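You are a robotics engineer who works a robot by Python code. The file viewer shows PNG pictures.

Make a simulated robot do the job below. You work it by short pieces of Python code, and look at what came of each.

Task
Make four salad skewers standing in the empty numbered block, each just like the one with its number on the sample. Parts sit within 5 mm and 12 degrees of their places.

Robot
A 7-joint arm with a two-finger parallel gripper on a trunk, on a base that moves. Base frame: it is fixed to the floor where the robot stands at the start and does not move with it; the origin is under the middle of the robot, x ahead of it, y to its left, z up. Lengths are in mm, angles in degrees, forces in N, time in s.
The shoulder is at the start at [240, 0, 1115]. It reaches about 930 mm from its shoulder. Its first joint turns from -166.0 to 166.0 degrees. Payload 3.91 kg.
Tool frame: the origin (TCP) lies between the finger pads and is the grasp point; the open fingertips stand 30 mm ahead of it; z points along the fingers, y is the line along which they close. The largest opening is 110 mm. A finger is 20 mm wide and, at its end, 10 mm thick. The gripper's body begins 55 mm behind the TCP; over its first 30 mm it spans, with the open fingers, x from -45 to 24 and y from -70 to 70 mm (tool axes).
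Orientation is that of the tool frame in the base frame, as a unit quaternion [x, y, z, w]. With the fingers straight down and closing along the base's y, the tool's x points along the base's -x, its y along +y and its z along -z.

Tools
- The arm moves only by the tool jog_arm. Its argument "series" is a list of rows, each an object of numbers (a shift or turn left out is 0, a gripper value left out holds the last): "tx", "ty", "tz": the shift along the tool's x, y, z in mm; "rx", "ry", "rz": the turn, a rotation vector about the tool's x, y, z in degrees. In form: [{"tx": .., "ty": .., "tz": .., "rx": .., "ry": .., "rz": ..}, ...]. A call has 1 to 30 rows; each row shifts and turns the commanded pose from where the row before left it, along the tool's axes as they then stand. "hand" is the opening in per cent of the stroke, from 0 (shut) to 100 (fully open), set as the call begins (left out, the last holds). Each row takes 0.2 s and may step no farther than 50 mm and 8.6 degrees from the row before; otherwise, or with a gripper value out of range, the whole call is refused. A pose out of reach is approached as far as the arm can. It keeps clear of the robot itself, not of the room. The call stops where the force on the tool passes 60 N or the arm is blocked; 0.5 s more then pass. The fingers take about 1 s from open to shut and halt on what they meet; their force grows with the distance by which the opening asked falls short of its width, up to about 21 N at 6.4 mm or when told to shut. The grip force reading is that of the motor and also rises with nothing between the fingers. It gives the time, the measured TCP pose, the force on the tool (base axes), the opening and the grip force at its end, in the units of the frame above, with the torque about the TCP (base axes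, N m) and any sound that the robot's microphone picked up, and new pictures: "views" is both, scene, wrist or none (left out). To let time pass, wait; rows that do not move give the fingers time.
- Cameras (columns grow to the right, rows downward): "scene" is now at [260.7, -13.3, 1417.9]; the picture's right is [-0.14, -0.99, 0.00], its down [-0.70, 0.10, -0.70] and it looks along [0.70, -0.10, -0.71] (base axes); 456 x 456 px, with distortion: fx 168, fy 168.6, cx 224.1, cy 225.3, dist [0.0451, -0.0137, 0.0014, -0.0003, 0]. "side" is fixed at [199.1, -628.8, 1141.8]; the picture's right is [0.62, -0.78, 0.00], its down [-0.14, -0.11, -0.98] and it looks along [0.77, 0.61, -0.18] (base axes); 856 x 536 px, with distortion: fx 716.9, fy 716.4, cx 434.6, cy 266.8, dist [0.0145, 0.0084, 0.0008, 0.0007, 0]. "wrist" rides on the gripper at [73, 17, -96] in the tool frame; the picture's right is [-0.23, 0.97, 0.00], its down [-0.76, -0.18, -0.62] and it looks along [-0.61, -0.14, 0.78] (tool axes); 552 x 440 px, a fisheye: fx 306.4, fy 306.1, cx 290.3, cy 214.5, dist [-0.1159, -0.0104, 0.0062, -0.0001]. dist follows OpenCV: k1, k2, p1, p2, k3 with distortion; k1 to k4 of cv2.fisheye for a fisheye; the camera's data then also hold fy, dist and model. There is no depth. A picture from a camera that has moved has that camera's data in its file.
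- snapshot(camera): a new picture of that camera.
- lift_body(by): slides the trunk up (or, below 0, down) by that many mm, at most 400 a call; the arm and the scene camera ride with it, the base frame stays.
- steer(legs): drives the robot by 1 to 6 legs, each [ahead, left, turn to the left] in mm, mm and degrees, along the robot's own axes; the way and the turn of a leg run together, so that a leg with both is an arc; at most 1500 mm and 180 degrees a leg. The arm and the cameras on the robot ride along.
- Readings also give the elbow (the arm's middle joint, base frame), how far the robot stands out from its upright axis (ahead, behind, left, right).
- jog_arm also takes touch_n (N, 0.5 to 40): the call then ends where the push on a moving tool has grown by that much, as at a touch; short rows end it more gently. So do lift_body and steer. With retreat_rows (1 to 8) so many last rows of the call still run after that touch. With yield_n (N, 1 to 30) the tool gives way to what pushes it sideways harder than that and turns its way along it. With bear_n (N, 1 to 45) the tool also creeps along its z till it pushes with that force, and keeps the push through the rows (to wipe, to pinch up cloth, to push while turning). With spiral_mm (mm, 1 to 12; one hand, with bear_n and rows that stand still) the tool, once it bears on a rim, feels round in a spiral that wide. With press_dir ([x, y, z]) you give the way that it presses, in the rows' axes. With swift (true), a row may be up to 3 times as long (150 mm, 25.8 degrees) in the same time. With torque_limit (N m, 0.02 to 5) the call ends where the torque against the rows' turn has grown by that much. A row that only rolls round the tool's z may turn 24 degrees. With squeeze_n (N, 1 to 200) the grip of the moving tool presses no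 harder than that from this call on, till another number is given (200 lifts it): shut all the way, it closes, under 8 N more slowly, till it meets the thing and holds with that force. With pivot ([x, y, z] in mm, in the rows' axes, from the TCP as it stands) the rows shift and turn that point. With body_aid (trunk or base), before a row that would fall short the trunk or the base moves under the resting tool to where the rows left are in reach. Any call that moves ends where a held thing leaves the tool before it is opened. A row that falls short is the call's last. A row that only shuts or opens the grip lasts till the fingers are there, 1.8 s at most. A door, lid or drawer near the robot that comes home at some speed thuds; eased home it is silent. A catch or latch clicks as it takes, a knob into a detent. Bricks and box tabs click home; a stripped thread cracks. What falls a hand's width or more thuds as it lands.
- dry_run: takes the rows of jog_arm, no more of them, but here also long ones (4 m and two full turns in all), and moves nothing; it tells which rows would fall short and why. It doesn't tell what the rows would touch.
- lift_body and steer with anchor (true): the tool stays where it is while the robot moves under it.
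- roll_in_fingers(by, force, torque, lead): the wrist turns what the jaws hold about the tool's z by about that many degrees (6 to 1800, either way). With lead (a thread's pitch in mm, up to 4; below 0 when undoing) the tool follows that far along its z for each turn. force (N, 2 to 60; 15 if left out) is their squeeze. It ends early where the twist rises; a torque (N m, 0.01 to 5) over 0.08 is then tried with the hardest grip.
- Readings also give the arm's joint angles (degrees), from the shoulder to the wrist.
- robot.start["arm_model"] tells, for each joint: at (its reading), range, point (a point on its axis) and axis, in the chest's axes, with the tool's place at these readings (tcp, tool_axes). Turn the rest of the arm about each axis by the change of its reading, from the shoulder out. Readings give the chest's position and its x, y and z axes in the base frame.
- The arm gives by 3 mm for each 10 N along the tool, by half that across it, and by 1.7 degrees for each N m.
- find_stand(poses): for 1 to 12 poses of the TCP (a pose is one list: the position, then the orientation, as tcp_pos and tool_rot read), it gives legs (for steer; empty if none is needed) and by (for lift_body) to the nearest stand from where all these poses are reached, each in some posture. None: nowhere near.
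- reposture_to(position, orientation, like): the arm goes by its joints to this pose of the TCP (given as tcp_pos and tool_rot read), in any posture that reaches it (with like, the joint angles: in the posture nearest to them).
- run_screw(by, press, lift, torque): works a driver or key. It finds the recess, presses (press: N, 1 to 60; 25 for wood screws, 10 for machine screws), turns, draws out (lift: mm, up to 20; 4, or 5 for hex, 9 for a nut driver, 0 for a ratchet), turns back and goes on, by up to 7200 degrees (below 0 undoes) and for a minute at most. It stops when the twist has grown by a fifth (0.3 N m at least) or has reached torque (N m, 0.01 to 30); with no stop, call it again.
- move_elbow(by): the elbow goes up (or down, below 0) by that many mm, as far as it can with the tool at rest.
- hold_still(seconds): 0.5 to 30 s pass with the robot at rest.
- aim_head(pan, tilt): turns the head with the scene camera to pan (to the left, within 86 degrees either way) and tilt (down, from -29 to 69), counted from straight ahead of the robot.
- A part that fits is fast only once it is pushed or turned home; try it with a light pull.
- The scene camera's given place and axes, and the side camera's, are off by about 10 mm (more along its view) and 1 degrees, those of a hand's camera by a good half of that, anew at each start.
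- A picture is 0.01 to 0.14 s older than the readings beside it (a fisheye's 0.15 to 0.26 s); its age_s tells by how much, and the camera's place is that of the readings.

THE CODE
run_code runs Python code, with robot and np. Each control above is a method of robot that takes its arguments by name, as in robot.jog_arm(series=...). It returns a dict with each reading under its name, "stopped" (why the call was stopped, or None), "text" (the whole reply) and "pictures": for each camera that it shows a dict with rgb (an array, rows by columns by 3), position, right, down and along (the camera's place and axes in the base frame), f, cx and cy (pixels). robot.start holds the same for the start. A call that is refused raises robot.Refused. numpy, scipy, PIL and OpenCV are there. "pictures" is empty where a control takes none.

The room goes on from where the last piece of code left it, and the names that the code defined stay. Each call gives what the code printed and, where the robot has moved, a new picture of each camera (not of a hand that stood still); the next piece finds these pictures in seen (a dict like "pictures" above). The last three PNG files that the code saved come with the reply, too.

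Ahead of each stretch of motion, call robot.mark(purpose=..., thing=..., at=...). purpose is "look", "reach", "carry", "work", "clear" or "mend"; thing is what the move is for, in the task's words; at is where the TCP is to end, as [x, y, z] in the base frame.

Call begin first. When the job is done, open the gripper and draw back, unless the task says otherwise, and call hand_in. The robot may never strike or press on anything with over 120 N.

Request:
begin()

```text
The code runs in /workdir/runs/start0.
time: 0.0
tcp_pos: [434.5, -235.6, 1077.7]
tool_rot: [0.0, 1.0, 0.001, 0.0]
contact_force: [0.2, -0.6, -0.3]
ft_torque: [-0.02, 0.01, 0.01]
width: 110.0
finger_force: 0.0
joint angles: [-22.3, 107.9, 65.6, 133.6, 60.4, 94.2, 63.7]
elbow: [563.5, 96.3, 1238.0]
trunk travel left (down, up): [-630.0, 52.0]
robot x, y, heading: [-0.0, 0.8, -0.2]
stands out: [642.0, 340.0, 340.0, 340.0]
chest position: [139.3, -0.3, 1115.5]
chest axes: [[1.0, 0.0, 0.0], [0.0, 1.0, 0.0], [0.0, 0.0, 1.0]]
head pan, tilt: [-8.3, 45.3]
at 0 s; pictures: scene, wrist, side
```

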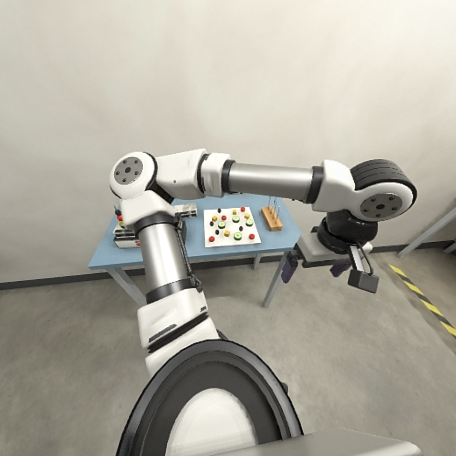

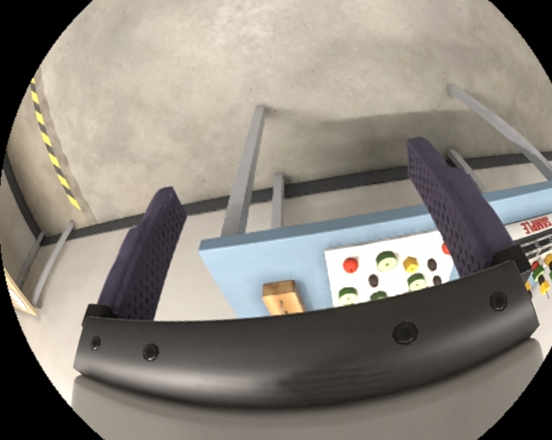

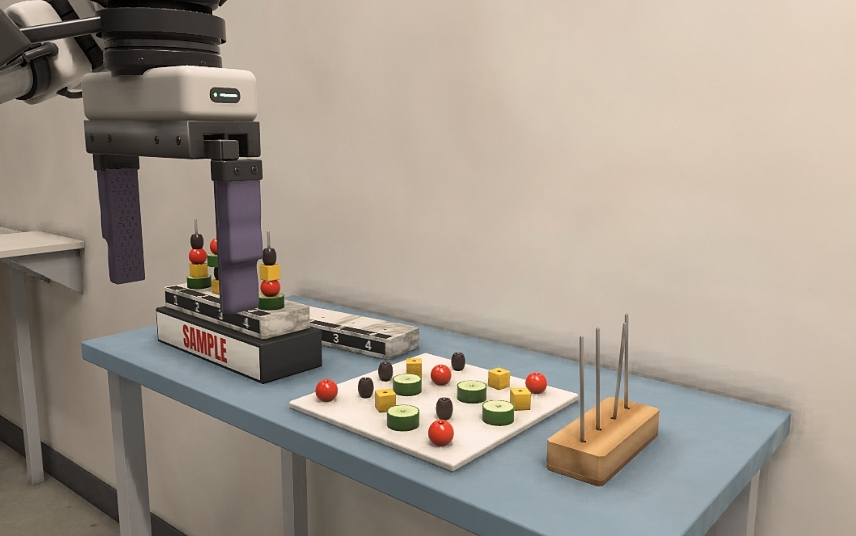

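```python
import json
print(robot.start.keys())
for k,v in robot.start.items():
    if k!='pictures': print(k, v)
for k,p in robot.start['pictures'].items():
    print(k,{a:(b if a!='rgb' else b.shape) for a,b in p.items()})
from PIL import Image
import os
print(os.listdir('.'))
def crop(p,box,s,name):
    im=Image.fromarray(p['rgb'] if isinstance(p,dict) else p).crop(box)
    im=im.resize((int(im.width*s),int(im.height*s)),Image.BICUBIC); im.save(name)
P=robot.start['pictures']
crop(P['side'],(140,200,440,400),4,'a.png')
crop(P['side'],(280,300,680,500),3.5,'b.png')
crop(P['scene'],(80,170,320,290),5,'c.png')
print([m for m in dir(robot) if not m.startswith('_')])
```

```text
dict_keys(['stopped', 'text', 'time', 'tcp_pos', 'tool_rot', 'contact_force', 'ft_torque', 'width', 'finger_force', 'joint angles', 'elbow', 'trunk travel left (down, up)', 'robot x, y, heading', 'stands out', 'chest position', 'chest axes', 'head pan, tilt', 'pictures', 'arm_model'])
stopped None
text time: 0.0
tcp_pos: [434.5, -235.6, 1077.7]
tool_rot: [0.0, 1.0, 0.001, 0.0]
contact_force: [0.2, -0.6, -0.3]
ft_torque: [-0.02, 0.01, 0.01]
width: 110.0
finger_force: 0.0
joint angles: [-22.3, 107.9, 65.6, 133.6, 60.4, 94.2, 63.7]
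elbow: [563.5, 96.3, 1238.0]
trunk travel left (down, up): [-630.0, 52.0]
robot x, y, heading: [-0.0, 0.8, -0.2]
stands out: [642.0, 340.0, 340.0, 340.0]
chest position: [139.3, -0.3, 1115.5]
chest axes: [[1.0, 0.0, 0.0], [0.0, 1.0, 0.0], [0.0, 0.0, 1.0]]
head pan, tilt: [-8.3, 45.3]
time 0.0
tcp_pos [434.5, -235.6, 1077.7]
tool_rot [0.0, 1.0, 0.001, 0.0]
contact_force [0.2, -0.6, -0.3]
ft_torque [-0.02, 0.01, 0.01]
width 110.0
finger_force 0.0
joint angles [-22.3, 107.9, 65.6, 133.6, 60.4, 94.2, 63.7]
elbow [563.5, 96.3, 1238.0]
trunk travel left (down, up) [-630.0, 52.0]
robot x, y, heading [-0.0, 0.8, -0.2]
stands out [642.0, 340.0, 340.0, 340.0]
chest position [139.3, -0.3, 1115.5]
chest axes [[1.0, 0.0, 0.0], [0.0, 1.0, 0.0], [0.0, 0.0, 1.0]]
head pan, tilt [-8.3, 45.3]
arm_model {'at': [-22.26, 107.88, 65.62, 133.55, 60.37, 94.19, 63.71], 'range': [[-164.0, 164.0], [-66.0, 124.0], [-147.0, 147.0], [2.0, 147.0], [-164.0, 164.0], [-115.0, 115.0], [-172.0, 172.0]], 'point': [[100.0, 0.0, 100.0], [100.0, 0.0, 0.0], [195.1, 38.9, 33.2], [425.1, 98.4, 124.4], [402.3, -17.1, 150.2], [294.1, -236.0, 168.1], [294.2, -236.0, 98.1]], 'axis': [[0.0, 0.0, -1.0], [0.3789, -0.9255, 0.0], [0.8808, 0.3606, 0.307], [0.4152, -0.276, -0.8669], [-0.4417, -0.8942, 0.0731], [0.8966, -0.4429, 0.0], [0.0, 0.0, -1.0]], 'slides': [False, False, False, False, False, False, False], 'tcp': [294.2, -236.0, -36.9], 'tool_axes': [[-1.0, 0.0, 0.0], [0.0, 1.0, 0.0], [0.0, 0.0, -1.0]]}
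scene {'position': array([ 260.7,  -13.3, 1417.9]), 'right': array([-0.1447, -0.9895,  0.    ]), 'down': array([-0.7034,  0.1029, -0.7033]), 'along': array([ 0.6959, -0.1018, -0.7109]), 'f': 168.0, 'cx': 224.1, 'cy': 225.3, 'fy': 168.6, 'dist': array([ 0.0451, -0.0137,  0.0014, -0.0003,  0.    ]), 'model': 'radial', 'age_s': 0.037, 'rgb': (456, 456, 3)}
wrist {'position': array([ 361.5, -217.7, 1173.7]), 'right': array([ 2.269e-01,  9.740e-01, -4.000e-04]), 'down': array([ 0.7626, -0.1774,  0.6221]), 'along': array([ 0.6058, -0.1415, -0.7829]), 'f': 306.4, 'cx': 290.3, 'cy': 214.5, 'fy': 306.1, 'dist': array([-1.159e-01, -1.040e-02,  6.200e-03, -1.000e-04]), 'model': 'fisheye', 'age_s': 0.192, 'rgb': (440, 552, 3)}
side {'position': array([ 199.1, -628.8, 1141.8]), 'right': array([ 0.621 , -0.7838,  0.    ]), 'down': array([-0.1393, -0.1104, -0.9841]), 'along': array([ 0.7713,  0.6111, -0.1778]), 'f': 716.9, 'cx': 434.6, 'cy': 266.8, 'fy': 716.4, 'dist': array([0.0145, 0.0084, 0.0008, 0.0007, 0.    ]), 'model': 'radial', 'age_s': 0.033, 'rgb': (536, 856, 3)}
['now.json', '.link', '.new', '.mark', '.shown', 'printed.txt', 'pics']
['Refused', 'start']
at 0 s; pictures: a.png, b.png, c.png
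```

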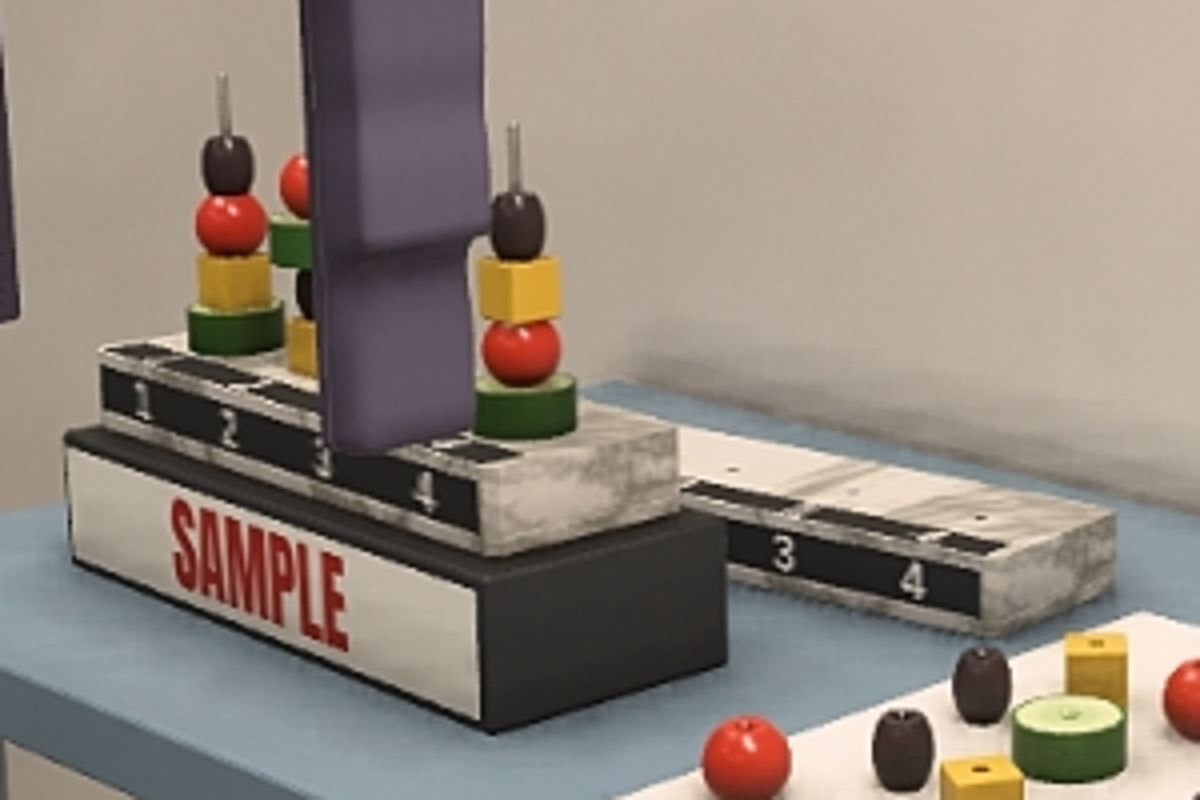

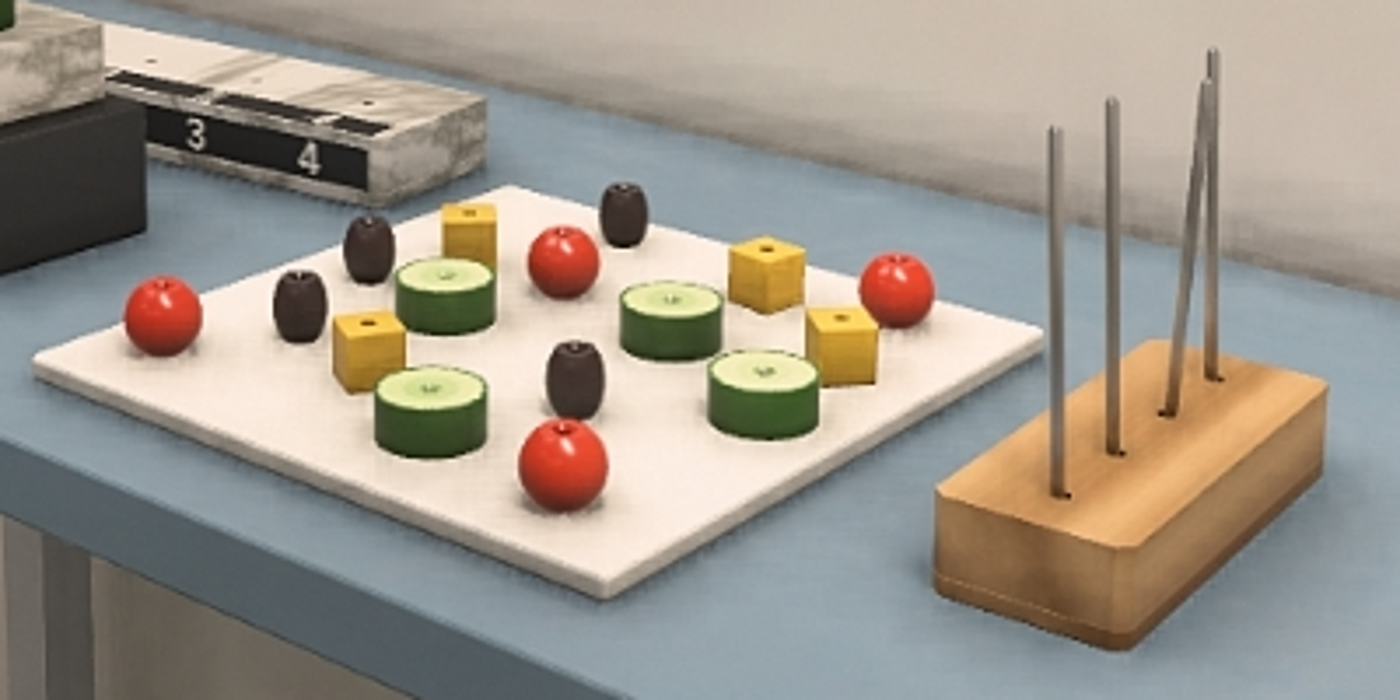

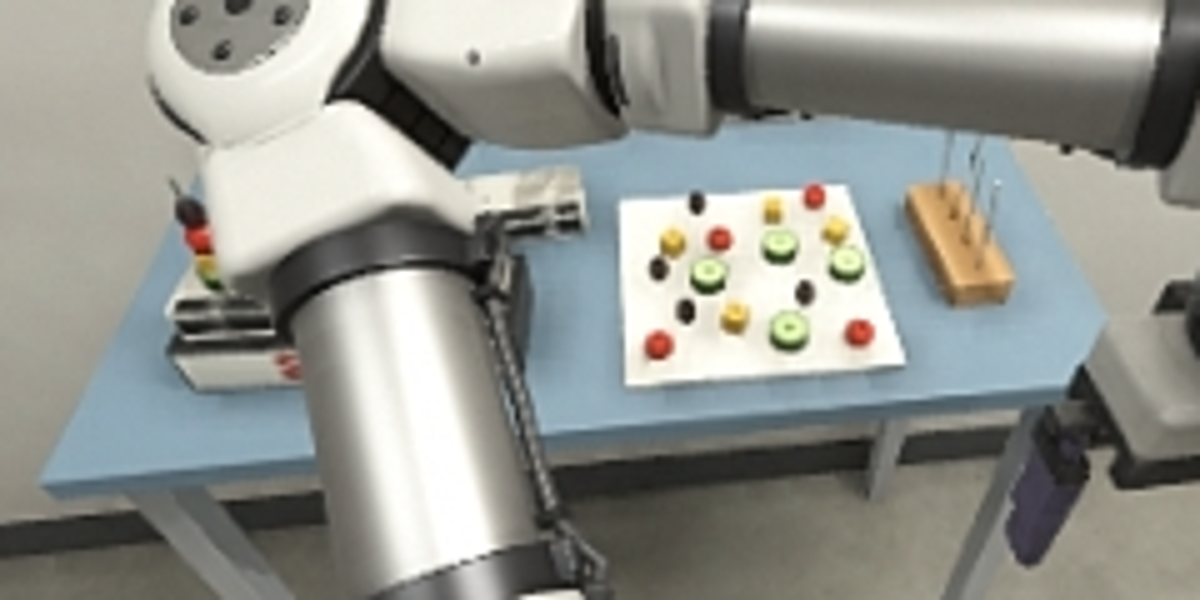

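```python
import cv2
from scipy.spatial.transform import Rotation as Rot
from scipy.optimize import least_squares
np.set_printoptions(precision=2,suppress=True,linewidth=160)
def Kmat(p): return np.array([[p['f'],0,p['cx']],[0,p['fy'],p['cy']],[0,0,1.]])
def Rc(p):
    R=np.array([p['right'],p['down'],p['along']],float).T
    U,_,V=np.linalg.svd(R); return U@V
def undist(p,uv):
    uv=np.array(uv,float).reshape(-1,1,2)
    if p['model']=='fisheye':
        d=np.array(p['dist'],float)
        x=(uv[:,0,0]-p['cx'])/p['f']; y=(uv[:,0,1]-p['cy'])/p['fy']
        td=np.hypot(x,y); t=td.copy()
        for _ in range(30):
            t2=t*t
            f=t*(1+d[0]*t2+d[1]*t2**2+d[2]*t2**3+d[3]*t2**4)-td
            df=1+3*d[0]*t2+5*d[1]*t2**2+7*d[2]*t2**3+9*d[3]*t2**4
            t=t-f/df
        s=np.sin(t)/np.maximum(td,1e-9)
        return np.c_[x*s,y*s,np.cos(t)]
    n=cv2.undistortPointsIter(uv,Kmat(p),np.array(p['dist'],float),None,None,(3,50,1e-9)).reshape(-1,2)
    v=np.c_[n,np.ones(len(n))]; return v/np.linalg.norm(v,axis=1)[:,None]
def projc(p,Xc):
    Xc=np.array(Xc,float).reshape(-1,3)
    if p['model']=='fisheye':
        d=p['dist']; r=np.hypot(Xc[:,0],Xc[:,1]); t=np.arctan2(r,Xc[:,2]); t2=t*t
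        td=t*(1+d[0]*t2+d[1]*t2**2+d[2]*t2**3+d[3]*t2**4); s=td/np.maximum(r,1e-9)
        return np.c_[p['cx']+p['f']*Xc[:,0]*s,p['cy']+p['fy']*Xc[:,1]*s]
    k1,k2,p1,p2,k3=p['dist']; x=Xc[:,0]/Xc[:,2]; y=Xc[:,1]/Xc[:,2]; r2=x*x+y*y
    g=1+k1*r2+k2*r2**2+k3*r2**3
    xd=x*g+2*p1*x*y+p2*(r2+2*x*x); yd=y*g+p1*(r2+2*y*y)+2*p2*x*y
    return np.c_[p['cx']+p['f']*xd,p['cy']+p['fy']*yd]
def proj(p,X):
    X=np.array(X,float).reshape(-1,3)
    return projc(p,(X-p['position'])@Rc(p))
def ray(p,uv): return undist(p,uv)@Rc(p).T
def onz(p,uv,z):
    d=ray(p,uv); o=np.array(p['position']); t=(z-o[2])/d[:,2]
    return o+d*t[:,None]
def tri(obs):
    A=np.zeros((3,3)); b=np.zeros(3)
    for p,uv in obs:
        d=ray(p,uv)[0]; M=np.eye(3)-np.outer(d,d); A+=M; b+=M@p['position']
    X=np.linalg.solve(A,b)
    return X,[np.round(proj(p,X)[0]-uv,1) for p,uv in obs]
S=P['side'];C=P['scene'];W=P['wrist']
def sb(x,y): return (280+(x+.5)/3.5-.5,300+(y+.5)/3.5-.5)
def sa(x,y): return (140+(x+.5)/4-.5,200+(y+.5)/4-.5)
def sc(x,y): return (80+(x+.5)/5-.5,170+(y+.5)/5-.5)
pts={'tomA':(sb(163,316),sc(659,345)),'tomB':(sb(563,465),sc(859,332)),'tomC':(sb(563,262),sc(719,238)),'tomD':(sb(897,291),sc(815,196)),
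'olA':(sb(300,306),sc(686,311)),'olB':(sb(369,249),sc(659,267)),'olC':(sb(624,215),sc(697,202)),'olD':(sb(576,380),sc(805,292)),
'bFL':(sb(33,358),sc(626,384)),'bFR':(sb(605,583),sc(905,362)),'bBR':(sb(1045,330),sc(846,185)),'bBL':(sb(510,185),sc(620,200)),
'tFL':((82,341),sc(42,484)),'blk4BR':(sb(487,97),sc(580,168))}
for k,(a,b) in pts.items(): print(k,*tri([(S,a),(C,b)]))
crop(W,(180,190,552,330),3.5,'a.png')
```

```text
tomA [748.64 -28.36 847.67] [array([-1.7,  1.6]), array([ 0.2, -0.6])]
tomB [ 737.78 -207.89  846.66] [array([-1.3,  1.4]), array([ 0.1, -0.4])]
tomC [ 876.66 -100.24  848.49] [array([-0.7,  0.8]), array([ 0.1, -0.3])]
tomD [ 925.29 -209.37  848.75] [array([-0.3,  0.4]), array([ 0. , -0.1])]
olA [785.68 -56.66 847.21] [array([-1.4,  1.4]), array([ 0.1, -0.5])]
olB [843.56 -36.83 848.96] [array([-0.7,  0.7]), array([ 0.1, -0.2])]
olC [934.11 -85.08 848.84] [array([-0.5,  0.6]), array([ 0.1, -0.2])]
olD [ 793.13 -170.27  846.57] [array([-1. ,  1.1]), array([ 0.1, -0.3])]
bFL [719.7    3.93 834.28] [array([-1.4,  1.3]), array([ 0.1, -0.5])]
bFR [ 709.76 -244.28  831.87] [array([-1.3,  1.4]), array([ 0.1, -0.4])]
bBR [ 953.69 -251.5   836.  ] [array([-0.4,  0.5]), array([ 0. , -0.1])]
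bBL [962.74  -5.57 838.14] [array([-0.7,  0.8]), array([ 0.1, -0.3])]
tFL [694.42 456.46 832.69] [array([-2.4,  1.3]), array([ 0.4, -1. ])]
blk4BR [994.23  33.01 861.67] [array([-0.9,  1.1]), array([ 0.1, -0.4])]
at 0 s; pictures: a.png
```

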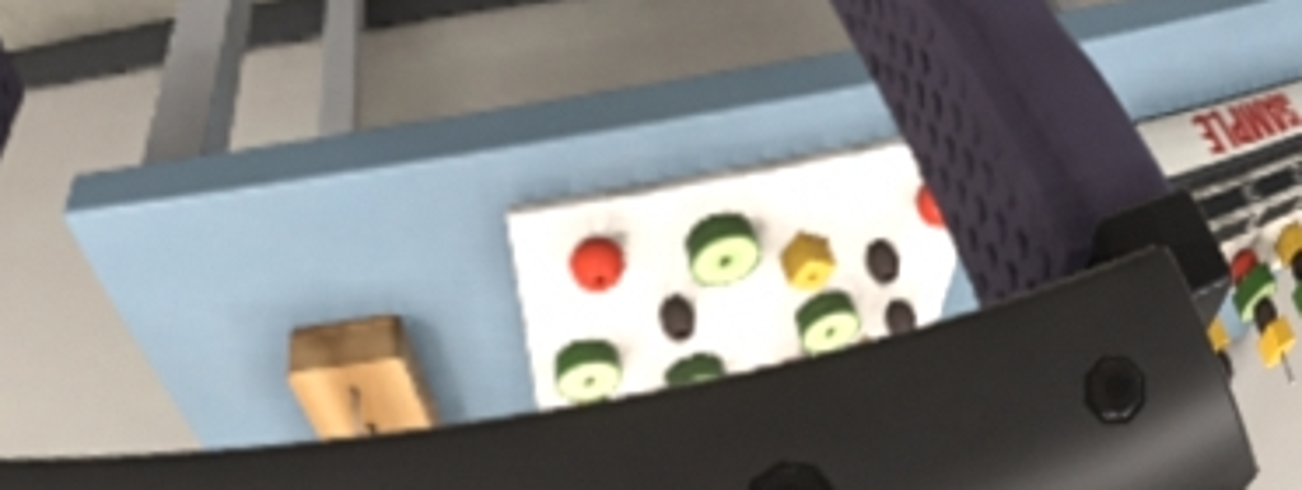

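```python
pts={'rackFL':(sb(937,488),sc(953,287)),'rackFR':(sb(1125,547),sc(1013,279)),'rackBR':(sb(1328,381),sc(960,180)),'rackBL':(sb(1158,340),sc(908,186)),
'sk1top':(sb(1054,127),sc(997,180)),'sk1bot':(sb(1061,495),sc(982,262)),
'samFLtop':(sa(100,347),sc(165,316)),'ped_FLbot':(sa(72,562),sc(192,388)),'sam1tip':(sa(222,73),sc(171,180)),'sam1ol':(sa(227,165),sc(189,212)),'sam1tom':(sa(230,224),sc(198,240))}
for k,(a,b) in pts.items(): print(k,*tri([(S,a),(C,b)]))
for k,uv,z in [('pedFRbot',sa(490,734),828),('pedBRbot',sa(727,663),828),('pedFLbot',sa(72,562),828),('blkFRbot',sa(990,637),828),('blkBRbot',sa(1117,590),828),
 ('h4',sa(980,517),857),('h3',sa(852,492),857),('h2',sa(733,469),857),('blkFRtop',sa(988,566),857),('blkBRtop',sa(1116,509),857),
 ('r1',sb(1061,495),862),('r2',sb(1116,453),862),('r3',sb(1167,412),862),('r4',sb(1214,378),862),('tabBR',(790,412),828),('tabBL',sa(612,381),828),('tabFL',(82,341),828)]:
    print(k,onz(S,uv,z))
crop(S,(530,300,680,490),5,'a.png')
crop(S,(300,300,430,370),9,'b.png')
```

```text
rackFL [ 775.53 -308.01  852.99] [array([-2.1,  2.5]), array([ 0.2, -0.6])]
rackFR [ 774.65 -365.31  854.02] [array([-1.1,  1.3]), array([ 0.1, -0.3])]
rackBR [ 919.19 -364.01  856.21] [array([-0.1,  0.1]), array([ 0., -0.])]
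rackBL [ 919.7  -307.89  855.37] [array([-0.5,  0.6]), array([ 0.1, -0.2])]
sk1top [ 794.89 -331.77  958.14] [array([-0.,  0.]), array([ 0., -0.])]
sk1bot [ 792.93 -339.92  857.8 ] [array([ 1.2, -1.4]), array([-0.1,  0.4])]
samFLtop [779.11 357.49 916.76] [array([-2. ,  1.4]), array([ 0.3, -0.8])]
ped_FLbot [771.4  371.07 832.92] [array([-0.8,  0.6]), array([ 0.1, -0.3])]
sam1tip [ 813.47  317.92 1021.23] [array([-1.4,  1.2]), array([ 0.2, -0.7])]
sam1ol [816.53 321.42 986.57] [array([-0.9,  0.7]), array([ 0.1, -0.4])]
sam1tom [815.44 324.05 962.1 ] [array([-2.3,  1.9]), array([ 0.4, -1.1])]
pedFRbot [[756.8   98.34 828.  ]]
pedBRbot [[854.78  92.58 828.  ]]
pedFLbot [[783.05 388.91 828.  ]]
blkFRbot [[933.93  40.55 828.  ]]
blkBRbot [[1007.49   42.17  828.  ]]
h4 [[974.38  81.74 857.  ]]
h3 [[970.89 145.97 857.  ]]
h2 [[967.18 209.42 857.  ]]
blkFRtop [[927.14  34.9  857.  ]]
blkBRtop [[1015.19   48.9   857.  ]]
r1 [[ 780.51 -344.84  862.  ]]
r2 [[ 815.55 -343.86  862.  ]]
r3 [[ 852.16 -342.2   862.  ]]
r4 [[ 885.82 -341.81  862.  ]]
tabBR [[1075.13 -459.55  828.  ]]
tabBL [[1131.85  476.7   828.  ]]
tabFL [[707.84 477.39 828.  ]]
at 0 s; pictures: a.png, b.png
```

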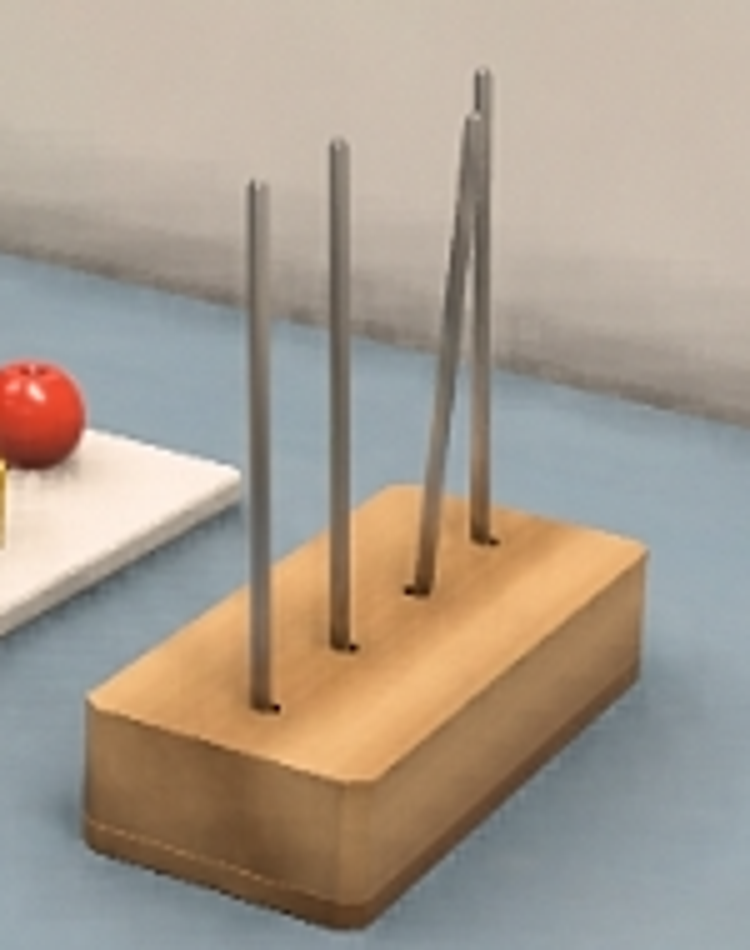

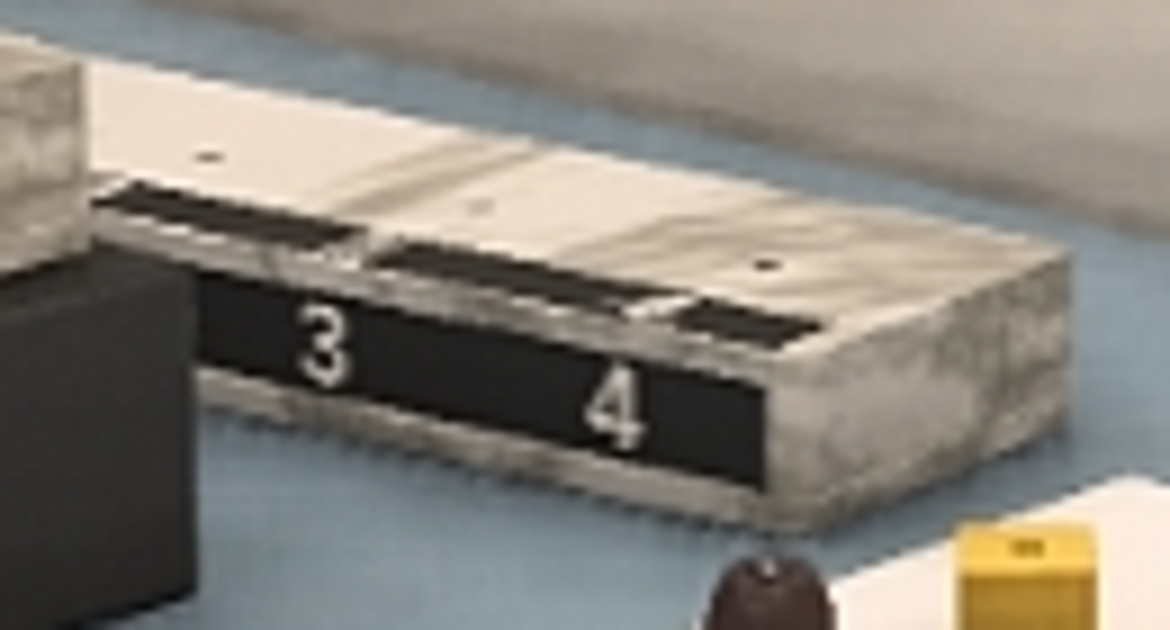

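```python
AM=robot.start['arm_model']
def Rtool(yaw,tilt=0):
    # yaw: about base z from the default (camera toward robot); tilt>0: camera goes over the grasp point
    R0=np.diag([-1.,1,-1])
    return Rot.from_euler('z',yaw,degrees=True).as_matrix()@R0@Rot.from_euler('y',tilt,degrees=True).as_matrix()
print(Rtool(-90,25), Rtool(-90,25)@np.array([73,17,-96-25]))
def fk(q):
    T=np.eye(4); pts=[]
    for i in range(7):
        a=np.array(AM['axis'][i]); p=np.array(AM['point'][i])
        pts.append(T[:3,:3]@p+T[:3,3])
        Ri=Rot.from_rotvec(a/np.linalg.norm(a)*np.radians(q[i]-AM['at'][i])).as_matrix()
        Ti=np.eye(4);Ti[:3,:3]=Ri;Ti[:3,3]=p-Ri@p
        T=T@Ti
    return T[:3,:3]@np.array(AM['tcp'])+T[:3,3],T[:3,:3]@np.array(AM['tool_axes']).T,np.array(pts)
lo=np.array(AM['range'])[:,0];hi=np.array(AM['range'])[:,1]
def ik(p,R,q0,chest,w=0.02):
    def f(q):
        a,b,_=fk(q)
        return np.r_[a+chest-p,200*Rot.from_matrix(b@R.T).as_rotvec(),w*(q-q0)]
    r=least_squares(f,np.clip(q0,lo+.1,hi-.1),bounds=(lo,hi))
    return r.x,np.linalg.norm(r.fun[:6]),fk(r.x)[2]+chest
q0=np.array(AM['at'])
def quat(R): return list(Rot.from_matrix(R).as_quat())
for bx in (150,200,250):
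  print('base',bx)
  ch=np.array([139.3+bx,0,1115.5+40])
  for nm,p,yw,t in [('rack',(790,-340,945),-90,0),('rack4',(890,-340,945),-90,0),('tomA',(748,-28,870),-90,0),('tomA',(748,-28,870),-90,25),('tomB',(738,-208,870),-90,0),('h1',(965,275,885),-90,0),('h1',(965,265,885),-90,25),('h4',(970,80,885),-90,0),('h4',(970,70,885),-90,25),('h1hi',(965,275,1030),-90,0)]:
    q,e,pp=ik(np.array(p),Rtool(yw,t),q0,ch)
    print(nm,t,q.round(0),round(e,1),pp[3].round(0),pp[5].round(0))
poses=[list(p)+quat(Rtool(-90,0)) for p in [(790,-340,945),(890,-340,945),(748,-28,870),(965,275,885),(965,275,1030)]]
print(robot.find_stand(poses=poses))
```

```text
[[-0.    1.   -0.  ]
 [ 0.91  0.    0.42]
 [ 0.42  0.   -0.91]] [ 17.    15.02 140.51]
base 150
rack 0 [ -9.  94.  94. 102.  90.  85. 172.] 23.3 [ 750.   19. 1180.] [ 768. -341. 1149.]
rack4 0 [ -7. 101. 103.  92.  90.  75. 172.] 64.0 [ 746.    7. 1218.] [ 826. -338. 1142.]
tomA 0 [-41. 124. 130. 136. 103.  41. 172.] 39.2 [ 643.  181. 1338.] [ 706.  -42. 1061.]
tomA 25 [-22. 124. 135. 130.  90.  63. 172.] 27.2 [ 688.   94. 1336.] [ 720. -121. 1047.]
tomB 0 [-23. 107. 114. 123.  90.  62. 172.] 9.4 [ 722.  109. 1245.] [ 728. -210. 1074.]
h1 0 [-56. 121. 147. 102. 140.   7. 172.] 132.2 [ 585.  257. 1318.] [ 815.  250. 1039.]
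h1 25 [-46. 121. 147. 107. 131.  40. 172.] 129.1 [ 626.  221. 1317.] [ 830.  156. 1025.]
h4 0 [-35. 124. 147. 109. 116.  20. 172.] 108.1 [ 658.  165. 1332.] [ 848.   63. 1041.]
h4 25 [-24. 123. 147. 108. 108.  49. 172.] 107.5 [ 689.  111. 1325.] [ 854.  -27. 1034.]
h1hi 0 [-56. 124. 147.  75. 164. -50. 138.] 138.9 [ 580.  252. 1332.] [ 880.  370. 1169.]
base 200
rack 0 [ -9.  91.  91. 107.  90.  89. 172.] 2.0 [ 800.   21. 1159.] [ 788. -340. 1150.]
rack4 0 [ -8.  98.  98.  97.  90.  80. 172.] 43.9 [ 798.   15. 1200.] [ 848. -340. 1146.]
tomA 0 [-44. 124. 128. 142. 103.  43. 172.] 25.3 [ 682.  195. 1339.] [ 721.  -39. 1066.]
tomA 25 [-27. 122. 130. 136.  90.  67. 172.] 9.6 [ 735.  121. 1325.] [ 738. -118. 1053.]
tomB 0 [-28.  96. 107. 129.  96.  74. 168.] 0.0 [ 773.  136. 1181.] [ 738. -208. 1075.]
h1 0 [-60. 124. 147. 109. 142.   8. 172.] 121.6 [ 614.  263. 1332.] [ 829.  252. 1042.]
h1 25 [-49. 124. 147. 114. 131.  42. 172.] 116.6 [ 661.  225. 1332.] [ 845.  152. 1030.]
h4 0 [-37. 124. 147. 114. 117.  22. 172.] 98.9 [ 702.  174. 1332.] [ 870.   64. 1031.]
h4 25 [-24. 124. 147. 113. 106.  52. 172.] 92.6 [ 735.  111. 1332.] [ 875.  -32. 1031.]
h1hi 0 [-60. 124. 147.  77. 164. -54. 139.] 143.8 [ 615.  262. 1332.] [ 905.  389. 1158.]
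base 250
rack 0 [ -8.  94.  93. 113.  88.  85. 165.] 0.0 [ 850.   16. 1178.] [ 790. -340. 1150.]
rack4 0 [ -9.  94.  94. 102.  90.  85. 172.] 23.3 [ 850.   19. 1180.] [ 868. -341. 1149.]
tomA 0 [-45. 124. 127. 147. 102.  44. 172.] 13.4 [ 728.  200. 1339.] [ 744.  -38. 1067.]
tomA 25 [-39. 106. 118. 142.  97.  85. 169.] 0.0 [ 782.  195. 1240.] [ 748. -115. 1056.]
tomB 0 [-25.  97. 108. 136.  98.  73. 159.] 0.0 [ 828.  124. 1187.] [ 738. -208. 1075.]
h1 0 [-64. 124. 147. 113. 145.   8. 172.] 113.9 [ 644.  275. 1332.] [ 846.  259. 1032.]
h1 25 [-51. 124. 147. 119. 131.  47. 172.] 105.9 [ 703.  232. 1332.] [ 866.  146. 1021.]
h4 0 [-44. 124. 140. 122. 118.  30. 172.] 91.1 [ 729.  203. 1335.] [ 879.   56. 1040.]
h4 25 [-27. 124. 144. 119. 105.  56. 172.] 79.9 [ 780.  123. 1333.] [ 894.  -38. 1030.]
h1hi 0 [-84. 124. 128. 115. 155.   0. 172.] 176.4 [ 549.  306. 1339.] [ 820.  298. 1100.]
{'stopped': None, 'text': 'legs: [[225.0, 0.0, 0.0]]\nby: 0.0', 'legs': [[225.0, 0.0, 0.0]], 'by': 0.0, 'pictures': {}}
at 0 s; pictures: scene, wrist, side
```

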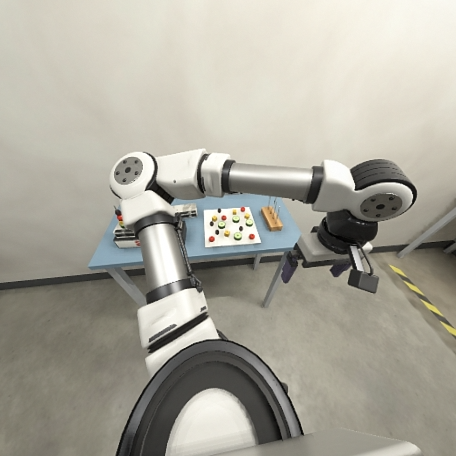

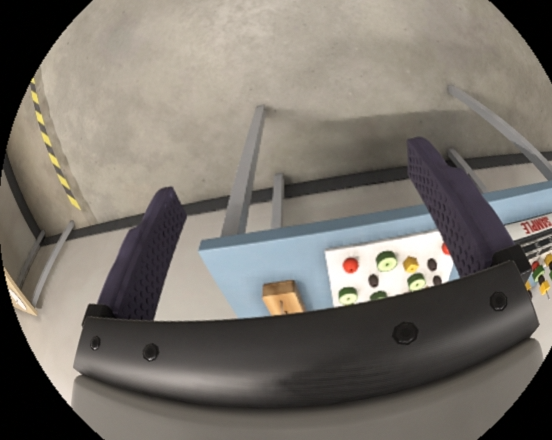

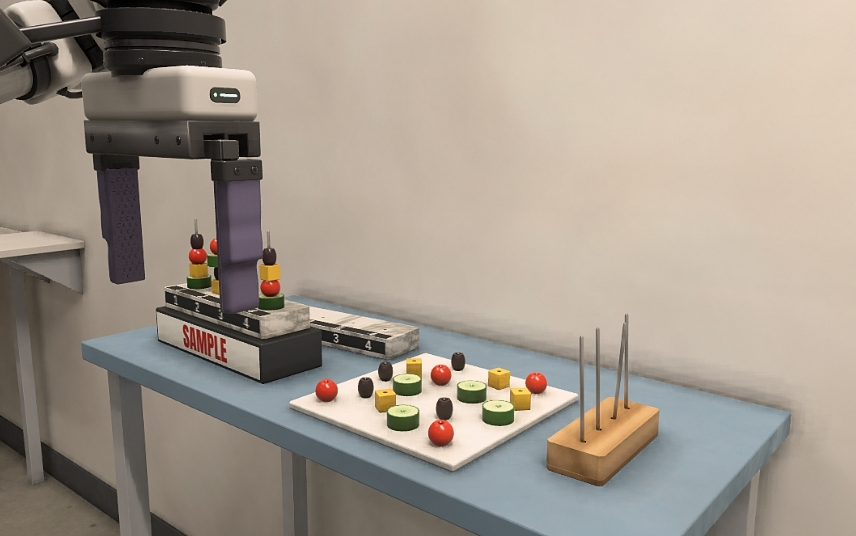

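```python
def segdist(a,b,p):
    t=np.clip((p-a)@(b-a)/((b-a)@(b-a)),0,1); return np.linalg.norm(a+t*(b-a)-p)
samtips=np.array([[815,y,1021.] for y in (320,257,194,131)])
for bx in (250,290):
  print('base',bx)
  ch=np.array([139.3+bx,0,1115.5+40])
  for yw in (0,90):
   for nm,p,t in [('rack',(790,-340,945),0),('rack4',(890,-340,945),0),('tomA',(748,-28,870),0),('tomA',(748,-28,870),25),('tomB',(738,-208,870),0),('h1',(965,275,885),0),('h1',(965,285,885),25),('h4',(970,80,885),0),('h4',(970,90,885),25),('h1hi',(965,275,1030),0)]:
    q,e,pp=ik(np.array(p),Rtool(yw,t),q0,ch)
    print(yw,nm,t,q.round(0),round(e,1),pp[3].round(0),pp[5].round(0),round(min(segdist(pp[3],pp[5],s) for s in samtips)))
def rows_to(p0,R0,p1,R1):
    d=R0.T@(np.array(p1)-p0); r=Rot.from_matrix(R0.T@R1).as_rotvec(degrees=True)
    return dict(tx=d[0],ty=d[1],tz=d[2],rx=r[0],ry=r[1],rz=r[2])
p0=np.array(robot.start['tcp_pos']);R0=Rot.from_quat(robot.start['tool_rot']).as_matrix()
r=robot.dry_run(series=[rows_to(p0,R0,(540,-340,1000),Rtool(90))]);print(r)
```

```text
base 250
0 rack 0 [ -8.  95.  94. 113.  87.  84.  75.] 0.0 [ 850.   15. 1184.] [ 790. -340. 1150.] 203
0 rack4 0 [-9. 94. 94. 98. 87. 85. 91.] 0.0 [ 850.   18. 1178.] [ 890. -340. 1150.] 196
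0 tomA 0 [-63. 100. 111. 147. 103.  70.  96.] 0.0 [ 680.  303. 1203.] [ 748.  -28. 1075.] 140
0 tomA 25 [-60.  90. 108. 131.  78.  85. 111.] 0.0 [ 698.  295. 1143.] [ 835.  -28. 1056.] 83
0 tomB 0 [-27.  92. 106. 136. 100.  78.  70.] 0.0 [ 826.  133. 1157.] [ 738. -208. 1075.] 132
0 h1 0 [-75.  92. 101.  91.  88.  79. 164.] 0.0 [ 616.  339. 1160.] [ 965.  275. 1090.] 99
0 h1 25 [-61.  85.  96.  68.  89. 107. 172.] 0.6 [ 693.  297. 1119.] [1051.  285. 1071.] 85
0 h4 0 [-61.  93. 102. 106.  90.  77. 136.] 0.0 [ 693.  299. 1169.] [ 970.   80. 1090.] 110
0 h4 25 [-51.  87.  99.  84.  79. 102. 146.] 0.0 [ 741.  258. 1129.] [1057.   90. 1071.] 94
0 h1hi 0 [-76.  96.  85.  91.  84.  95. 164.] 0.0 [ 611.  338. 1199.] [ 965.  275. 1235.] 198
90 rack 0 [ -8.  97.  96. 113.  86.  82. -15.] 0.0 [ 848.   14. 1197.] [ 790. -340. 1150.] 214
90 rack4 0 [-8. 96. 96. 98. 85. 83.  1.] 0.0 [ 849.   17. 1189.] [ 890. -340. 1150.] 206
90 tomA 0 [-66.  91. 108. 147. 105.  80.   8.] 0.0 [ 665.  316. 1148.] [ 748.  -28. 1075.] 131
90 tomA 25 [-85.  87. 111. 145.  96.  60.  33.] 0.0 [ 551.  355. 1122.] [ 748.   59. 1056.] 103
90 tomB 0 [-29.  84. 103. 136. 103.  86. -18.] 0.0 [ 819.  143. 1110.] [ 738. -208. 1075.] 88
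90 h1 0 [-75.  93. 102.  91.  88.  78.  74.] 0.0 [ 617.  338. 1165.] [ 965.  275. 1090.] 101
90 h1 25 [-77.  80.  91.  76.  74.  87.  91.] 0.0 [ 606.  337. 1095.] [ 965.  372. 1071.] 70
90 h4 0 [-61.  93. 102. 106.  90.  77.  46.] 0.0 [ 693.  299. 1169.] [ 970.   80. 1090.] 109
90 h4 25 [-70.  82.  96.  99.  76.  74.  64.] 0.0 [ 641.  324. 1103.] [ 970.  177. 1071.] 66
90 h1hi 0 [-76. 100.  88.  91.  80.  92.  75.] 0.0 [ 609.  336. 1217.] [ 965.  275. 1235.] 207
base 290
0 rack 0 [ -7.  95.  94. 119.  87.  84.  68.] 0.0 [ 890.    6. 1186.] [ 790. -340. 1150.] 220
0 rack4 0 [ -9.  94.  94. 105.  87.  85.  84.] 0.0 [ 890.   20. 1181.] [ 890. -340. 1150.] 208
0 tomA 0 [-60. 104. 115. 147.  98.  66.  95.] 26.7 [ 735.  289. 1226.] [ 785.  -33. 1068.] 124
0 tomA 25 [-62.  91. 110. 138.  80.  82. 107.] 0.0 [ 726.  303. 1153.] [ 835.  -28. 1056.] 82
0 tomB 0 [-25.  91. 107. 141. 102.  79.  62.] 0.0 [ 871.  120. 1152.] [ 738. -208. 1075.] 138
0 h1 0 [-81.  93. 102.  99.  89.  77. 162.] 0.0 [ 620.  350. 1169.] [ 965.  275. 1090.] 102
0 h1 25 [-67.  90. 103.  79.  82. 102. 169.] 0.0 [ 700.  319. 1150.] [1052.  285. 1071.] 102
0 h4 0 [-66.  95. 103. 114.  91.  76. 132.] 0.0 [ 708.  314. 1178.] [ 970.   80. 1090.] 115
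0 h4 25 [-57.  87. 100.  94.  78. 100. 142.] 0.0 [ 756.  281. 1133.] [1057.   90. 1071.] 100
0 h1hi 0 [-82.  96.  83.  99.  83.  96. 162.] 0.0 [ 613.  350. 1195.] [ 965.  275. 1235.] 196
90 rack 0 [ -6.  97.  95. 119.  86.  82. -22.] 0.0 [ 888.    5. 1199.] [ 790. -340. 1150.] 230
90 rack4 0 [ -9.  97.  96. 105.  85.  83.  -5.] 0.0 [ 889.   19. 1193.] [ 890. -340. 1150.] 218
90 tomA 0 [-63.  96. 112. 147. 100.  74.   6.] 26.7 [ 722.  305. 1181.] [ 785.  -33. 1068.] 111
90 tomA 25 [-86.  93. 115. 147.  92.  53.  36.] 17.5 [ 587.  357. 1160.] [ 771.   66. 1048.] 81
90 tomB 0 [-27.  82. 103. 141. 106.  88. -25.] 0.0 [ 861.  131. 1097.] [ 738. -208. 1075.] 86
90 h1 0 [-81.  94. 103.  99.  88.  76.  72.] 0.0 [ 621.  349. 1173.] [ 965.  275. 1090.] 104
90 h1 25 [-83.  81.  93.  85.  74.  86.  90.] 0.0 [ 605.  349. 1098.] [ 965.  372. 1071.] 74
90 h4 0 [-66.  94. 103. 114.  91.  77.  42.] 0.0 [ 708.  314. 1174.] [ 970.   80. 1090.] 113
90 h4 25 [-76.  84.  98. 108.  76.  72.  62.] 0.0 [ 649.  338. 1111.] [ 970.  177. 1071.] 69
90 h1hi 0 [-82.  99.  86.  99.  80.  92.  73.] 0.0 [ 611.  347. 1217.] [ 965.  275. 1235.] 206
{'stopped': None, 'text': 'every row is in reach', 'every row is in reach': '', 'pictures': {}}
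at 0 s; pictures: scene, wrist, side
```

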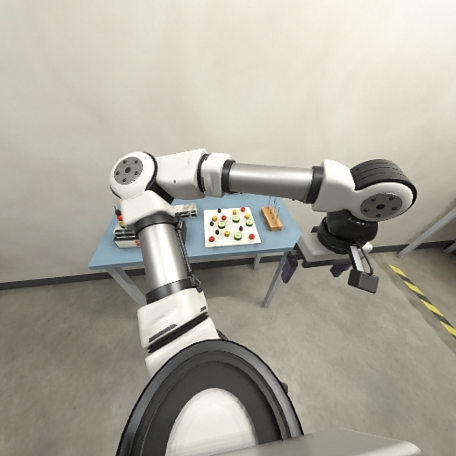

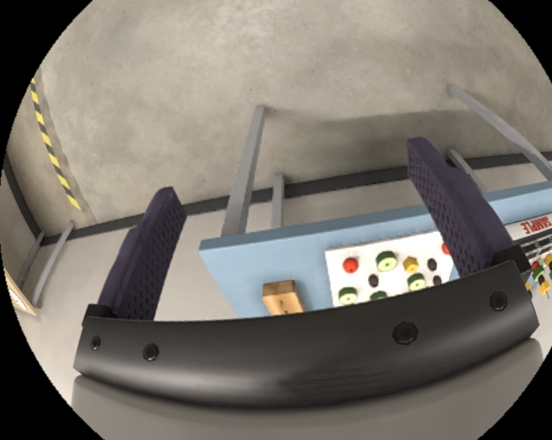

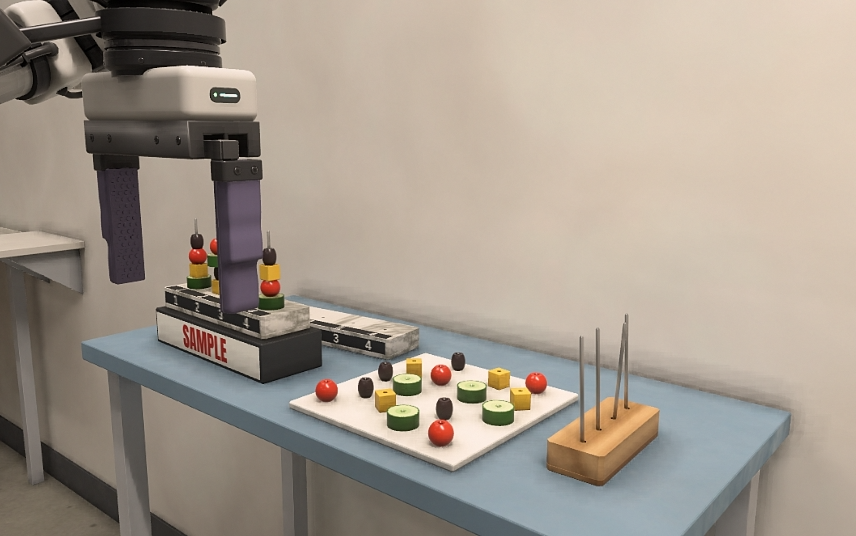

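```python
LOG=[]
def st(r,show=True):
    global cur
    cur=r
    if show:
        print('t',r['time'],'tcp',r['tcp_pos'],r['tool_rot'],'F',r['contact_force'],'T',r['ft_torque'],'w',r['width'],'ff',r['finger_force'],'q',r['joint angles'],'elb',r['elbow'],'chest',r['chest position'],'STOP',r['stopped'])
    return r
robot.mark(purpose='reach',thing='skewers in the rack',at=[670,-236,1123])
r=st(robot.lift_body(by=45))
r=st(robot.steer(legs=[[235,0,0]]))
print(r['text'])
V1={c:robot.snapshot(camera=c) for c in ('side','wrist','scene')}
print(V1['side'].keys())
V1={c:V1[c]['pictures'][c] for c in V1}
crop(V1['side'],(150,200,350,350),6,'a.png')
crop(V1['wrist'],(0,0,552,440),2.4,'b.png')
```

```text
t 1.2 tcp [433.5, -236.2, 1124.0] [0.0, 1.0, 0.001, 0.0] F [0.3, 0.2, 0.0] T [0.01, -0.04, -0.02] w 110.0 ff 0.0 q [-22.3, 108.1, 65.3, 133.4, 60.0, 94.3, 63.8] elb [564.7, 99.6, 1281.9] chest [140.0, 1.0, 1158.2] STOP None
t 3.3 tcp [669.9, -234.5, 1123.9] [-0.001, 1.0, 0.001, 0.0] F [-0.3, -0.1, 0.0] T [0.02, 0.01, -0.01] w 110.0 ff 0.1 q [-22.3, 108.1, 65.4, 133.4, 60.1, 94.3, 63.8] elb [799.2, 99.4, 1283.1] chest [374.2, -1.0, 1158.2] STOP None
time: 3.3
tcp_pos: [669.9, -234.5, 1123.9]
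tool_rot: [-0.001, 1.0, 0.001, 0.0]
contact_force: [-0.3, -0.1, 0.0]
ft_torque: [0.02, 0.01, -0.01]
width: 110.0
finger_force: 0.1
joint angles: [-22.3, 108.1, 65.4, 133.4, 60.1, 94.3, 63.8]
elbow: [799.2, 99.4, 1283.1]
trunk travel left (down, up): [-673.0, 9.0]
robot x, y, heading: [232.7, -0.1, 0.2]
stands out: [641.0, 340.0, 340.0, 340.0]
chest position: [374.2, -1.0, 1158.2]
chest axes: [[1.0, 0.0015, -0.0004], [-0.0015, 1.0, 0.0], [0.0004, 0.0, 1.0]]
head pan, tilt: [-8.3, 45.3]
dict_keys(['stopped', 'text', 'taken', 'pictures'])
at 3 s; pictures: scene, wrist, side, a.png, b.png
```

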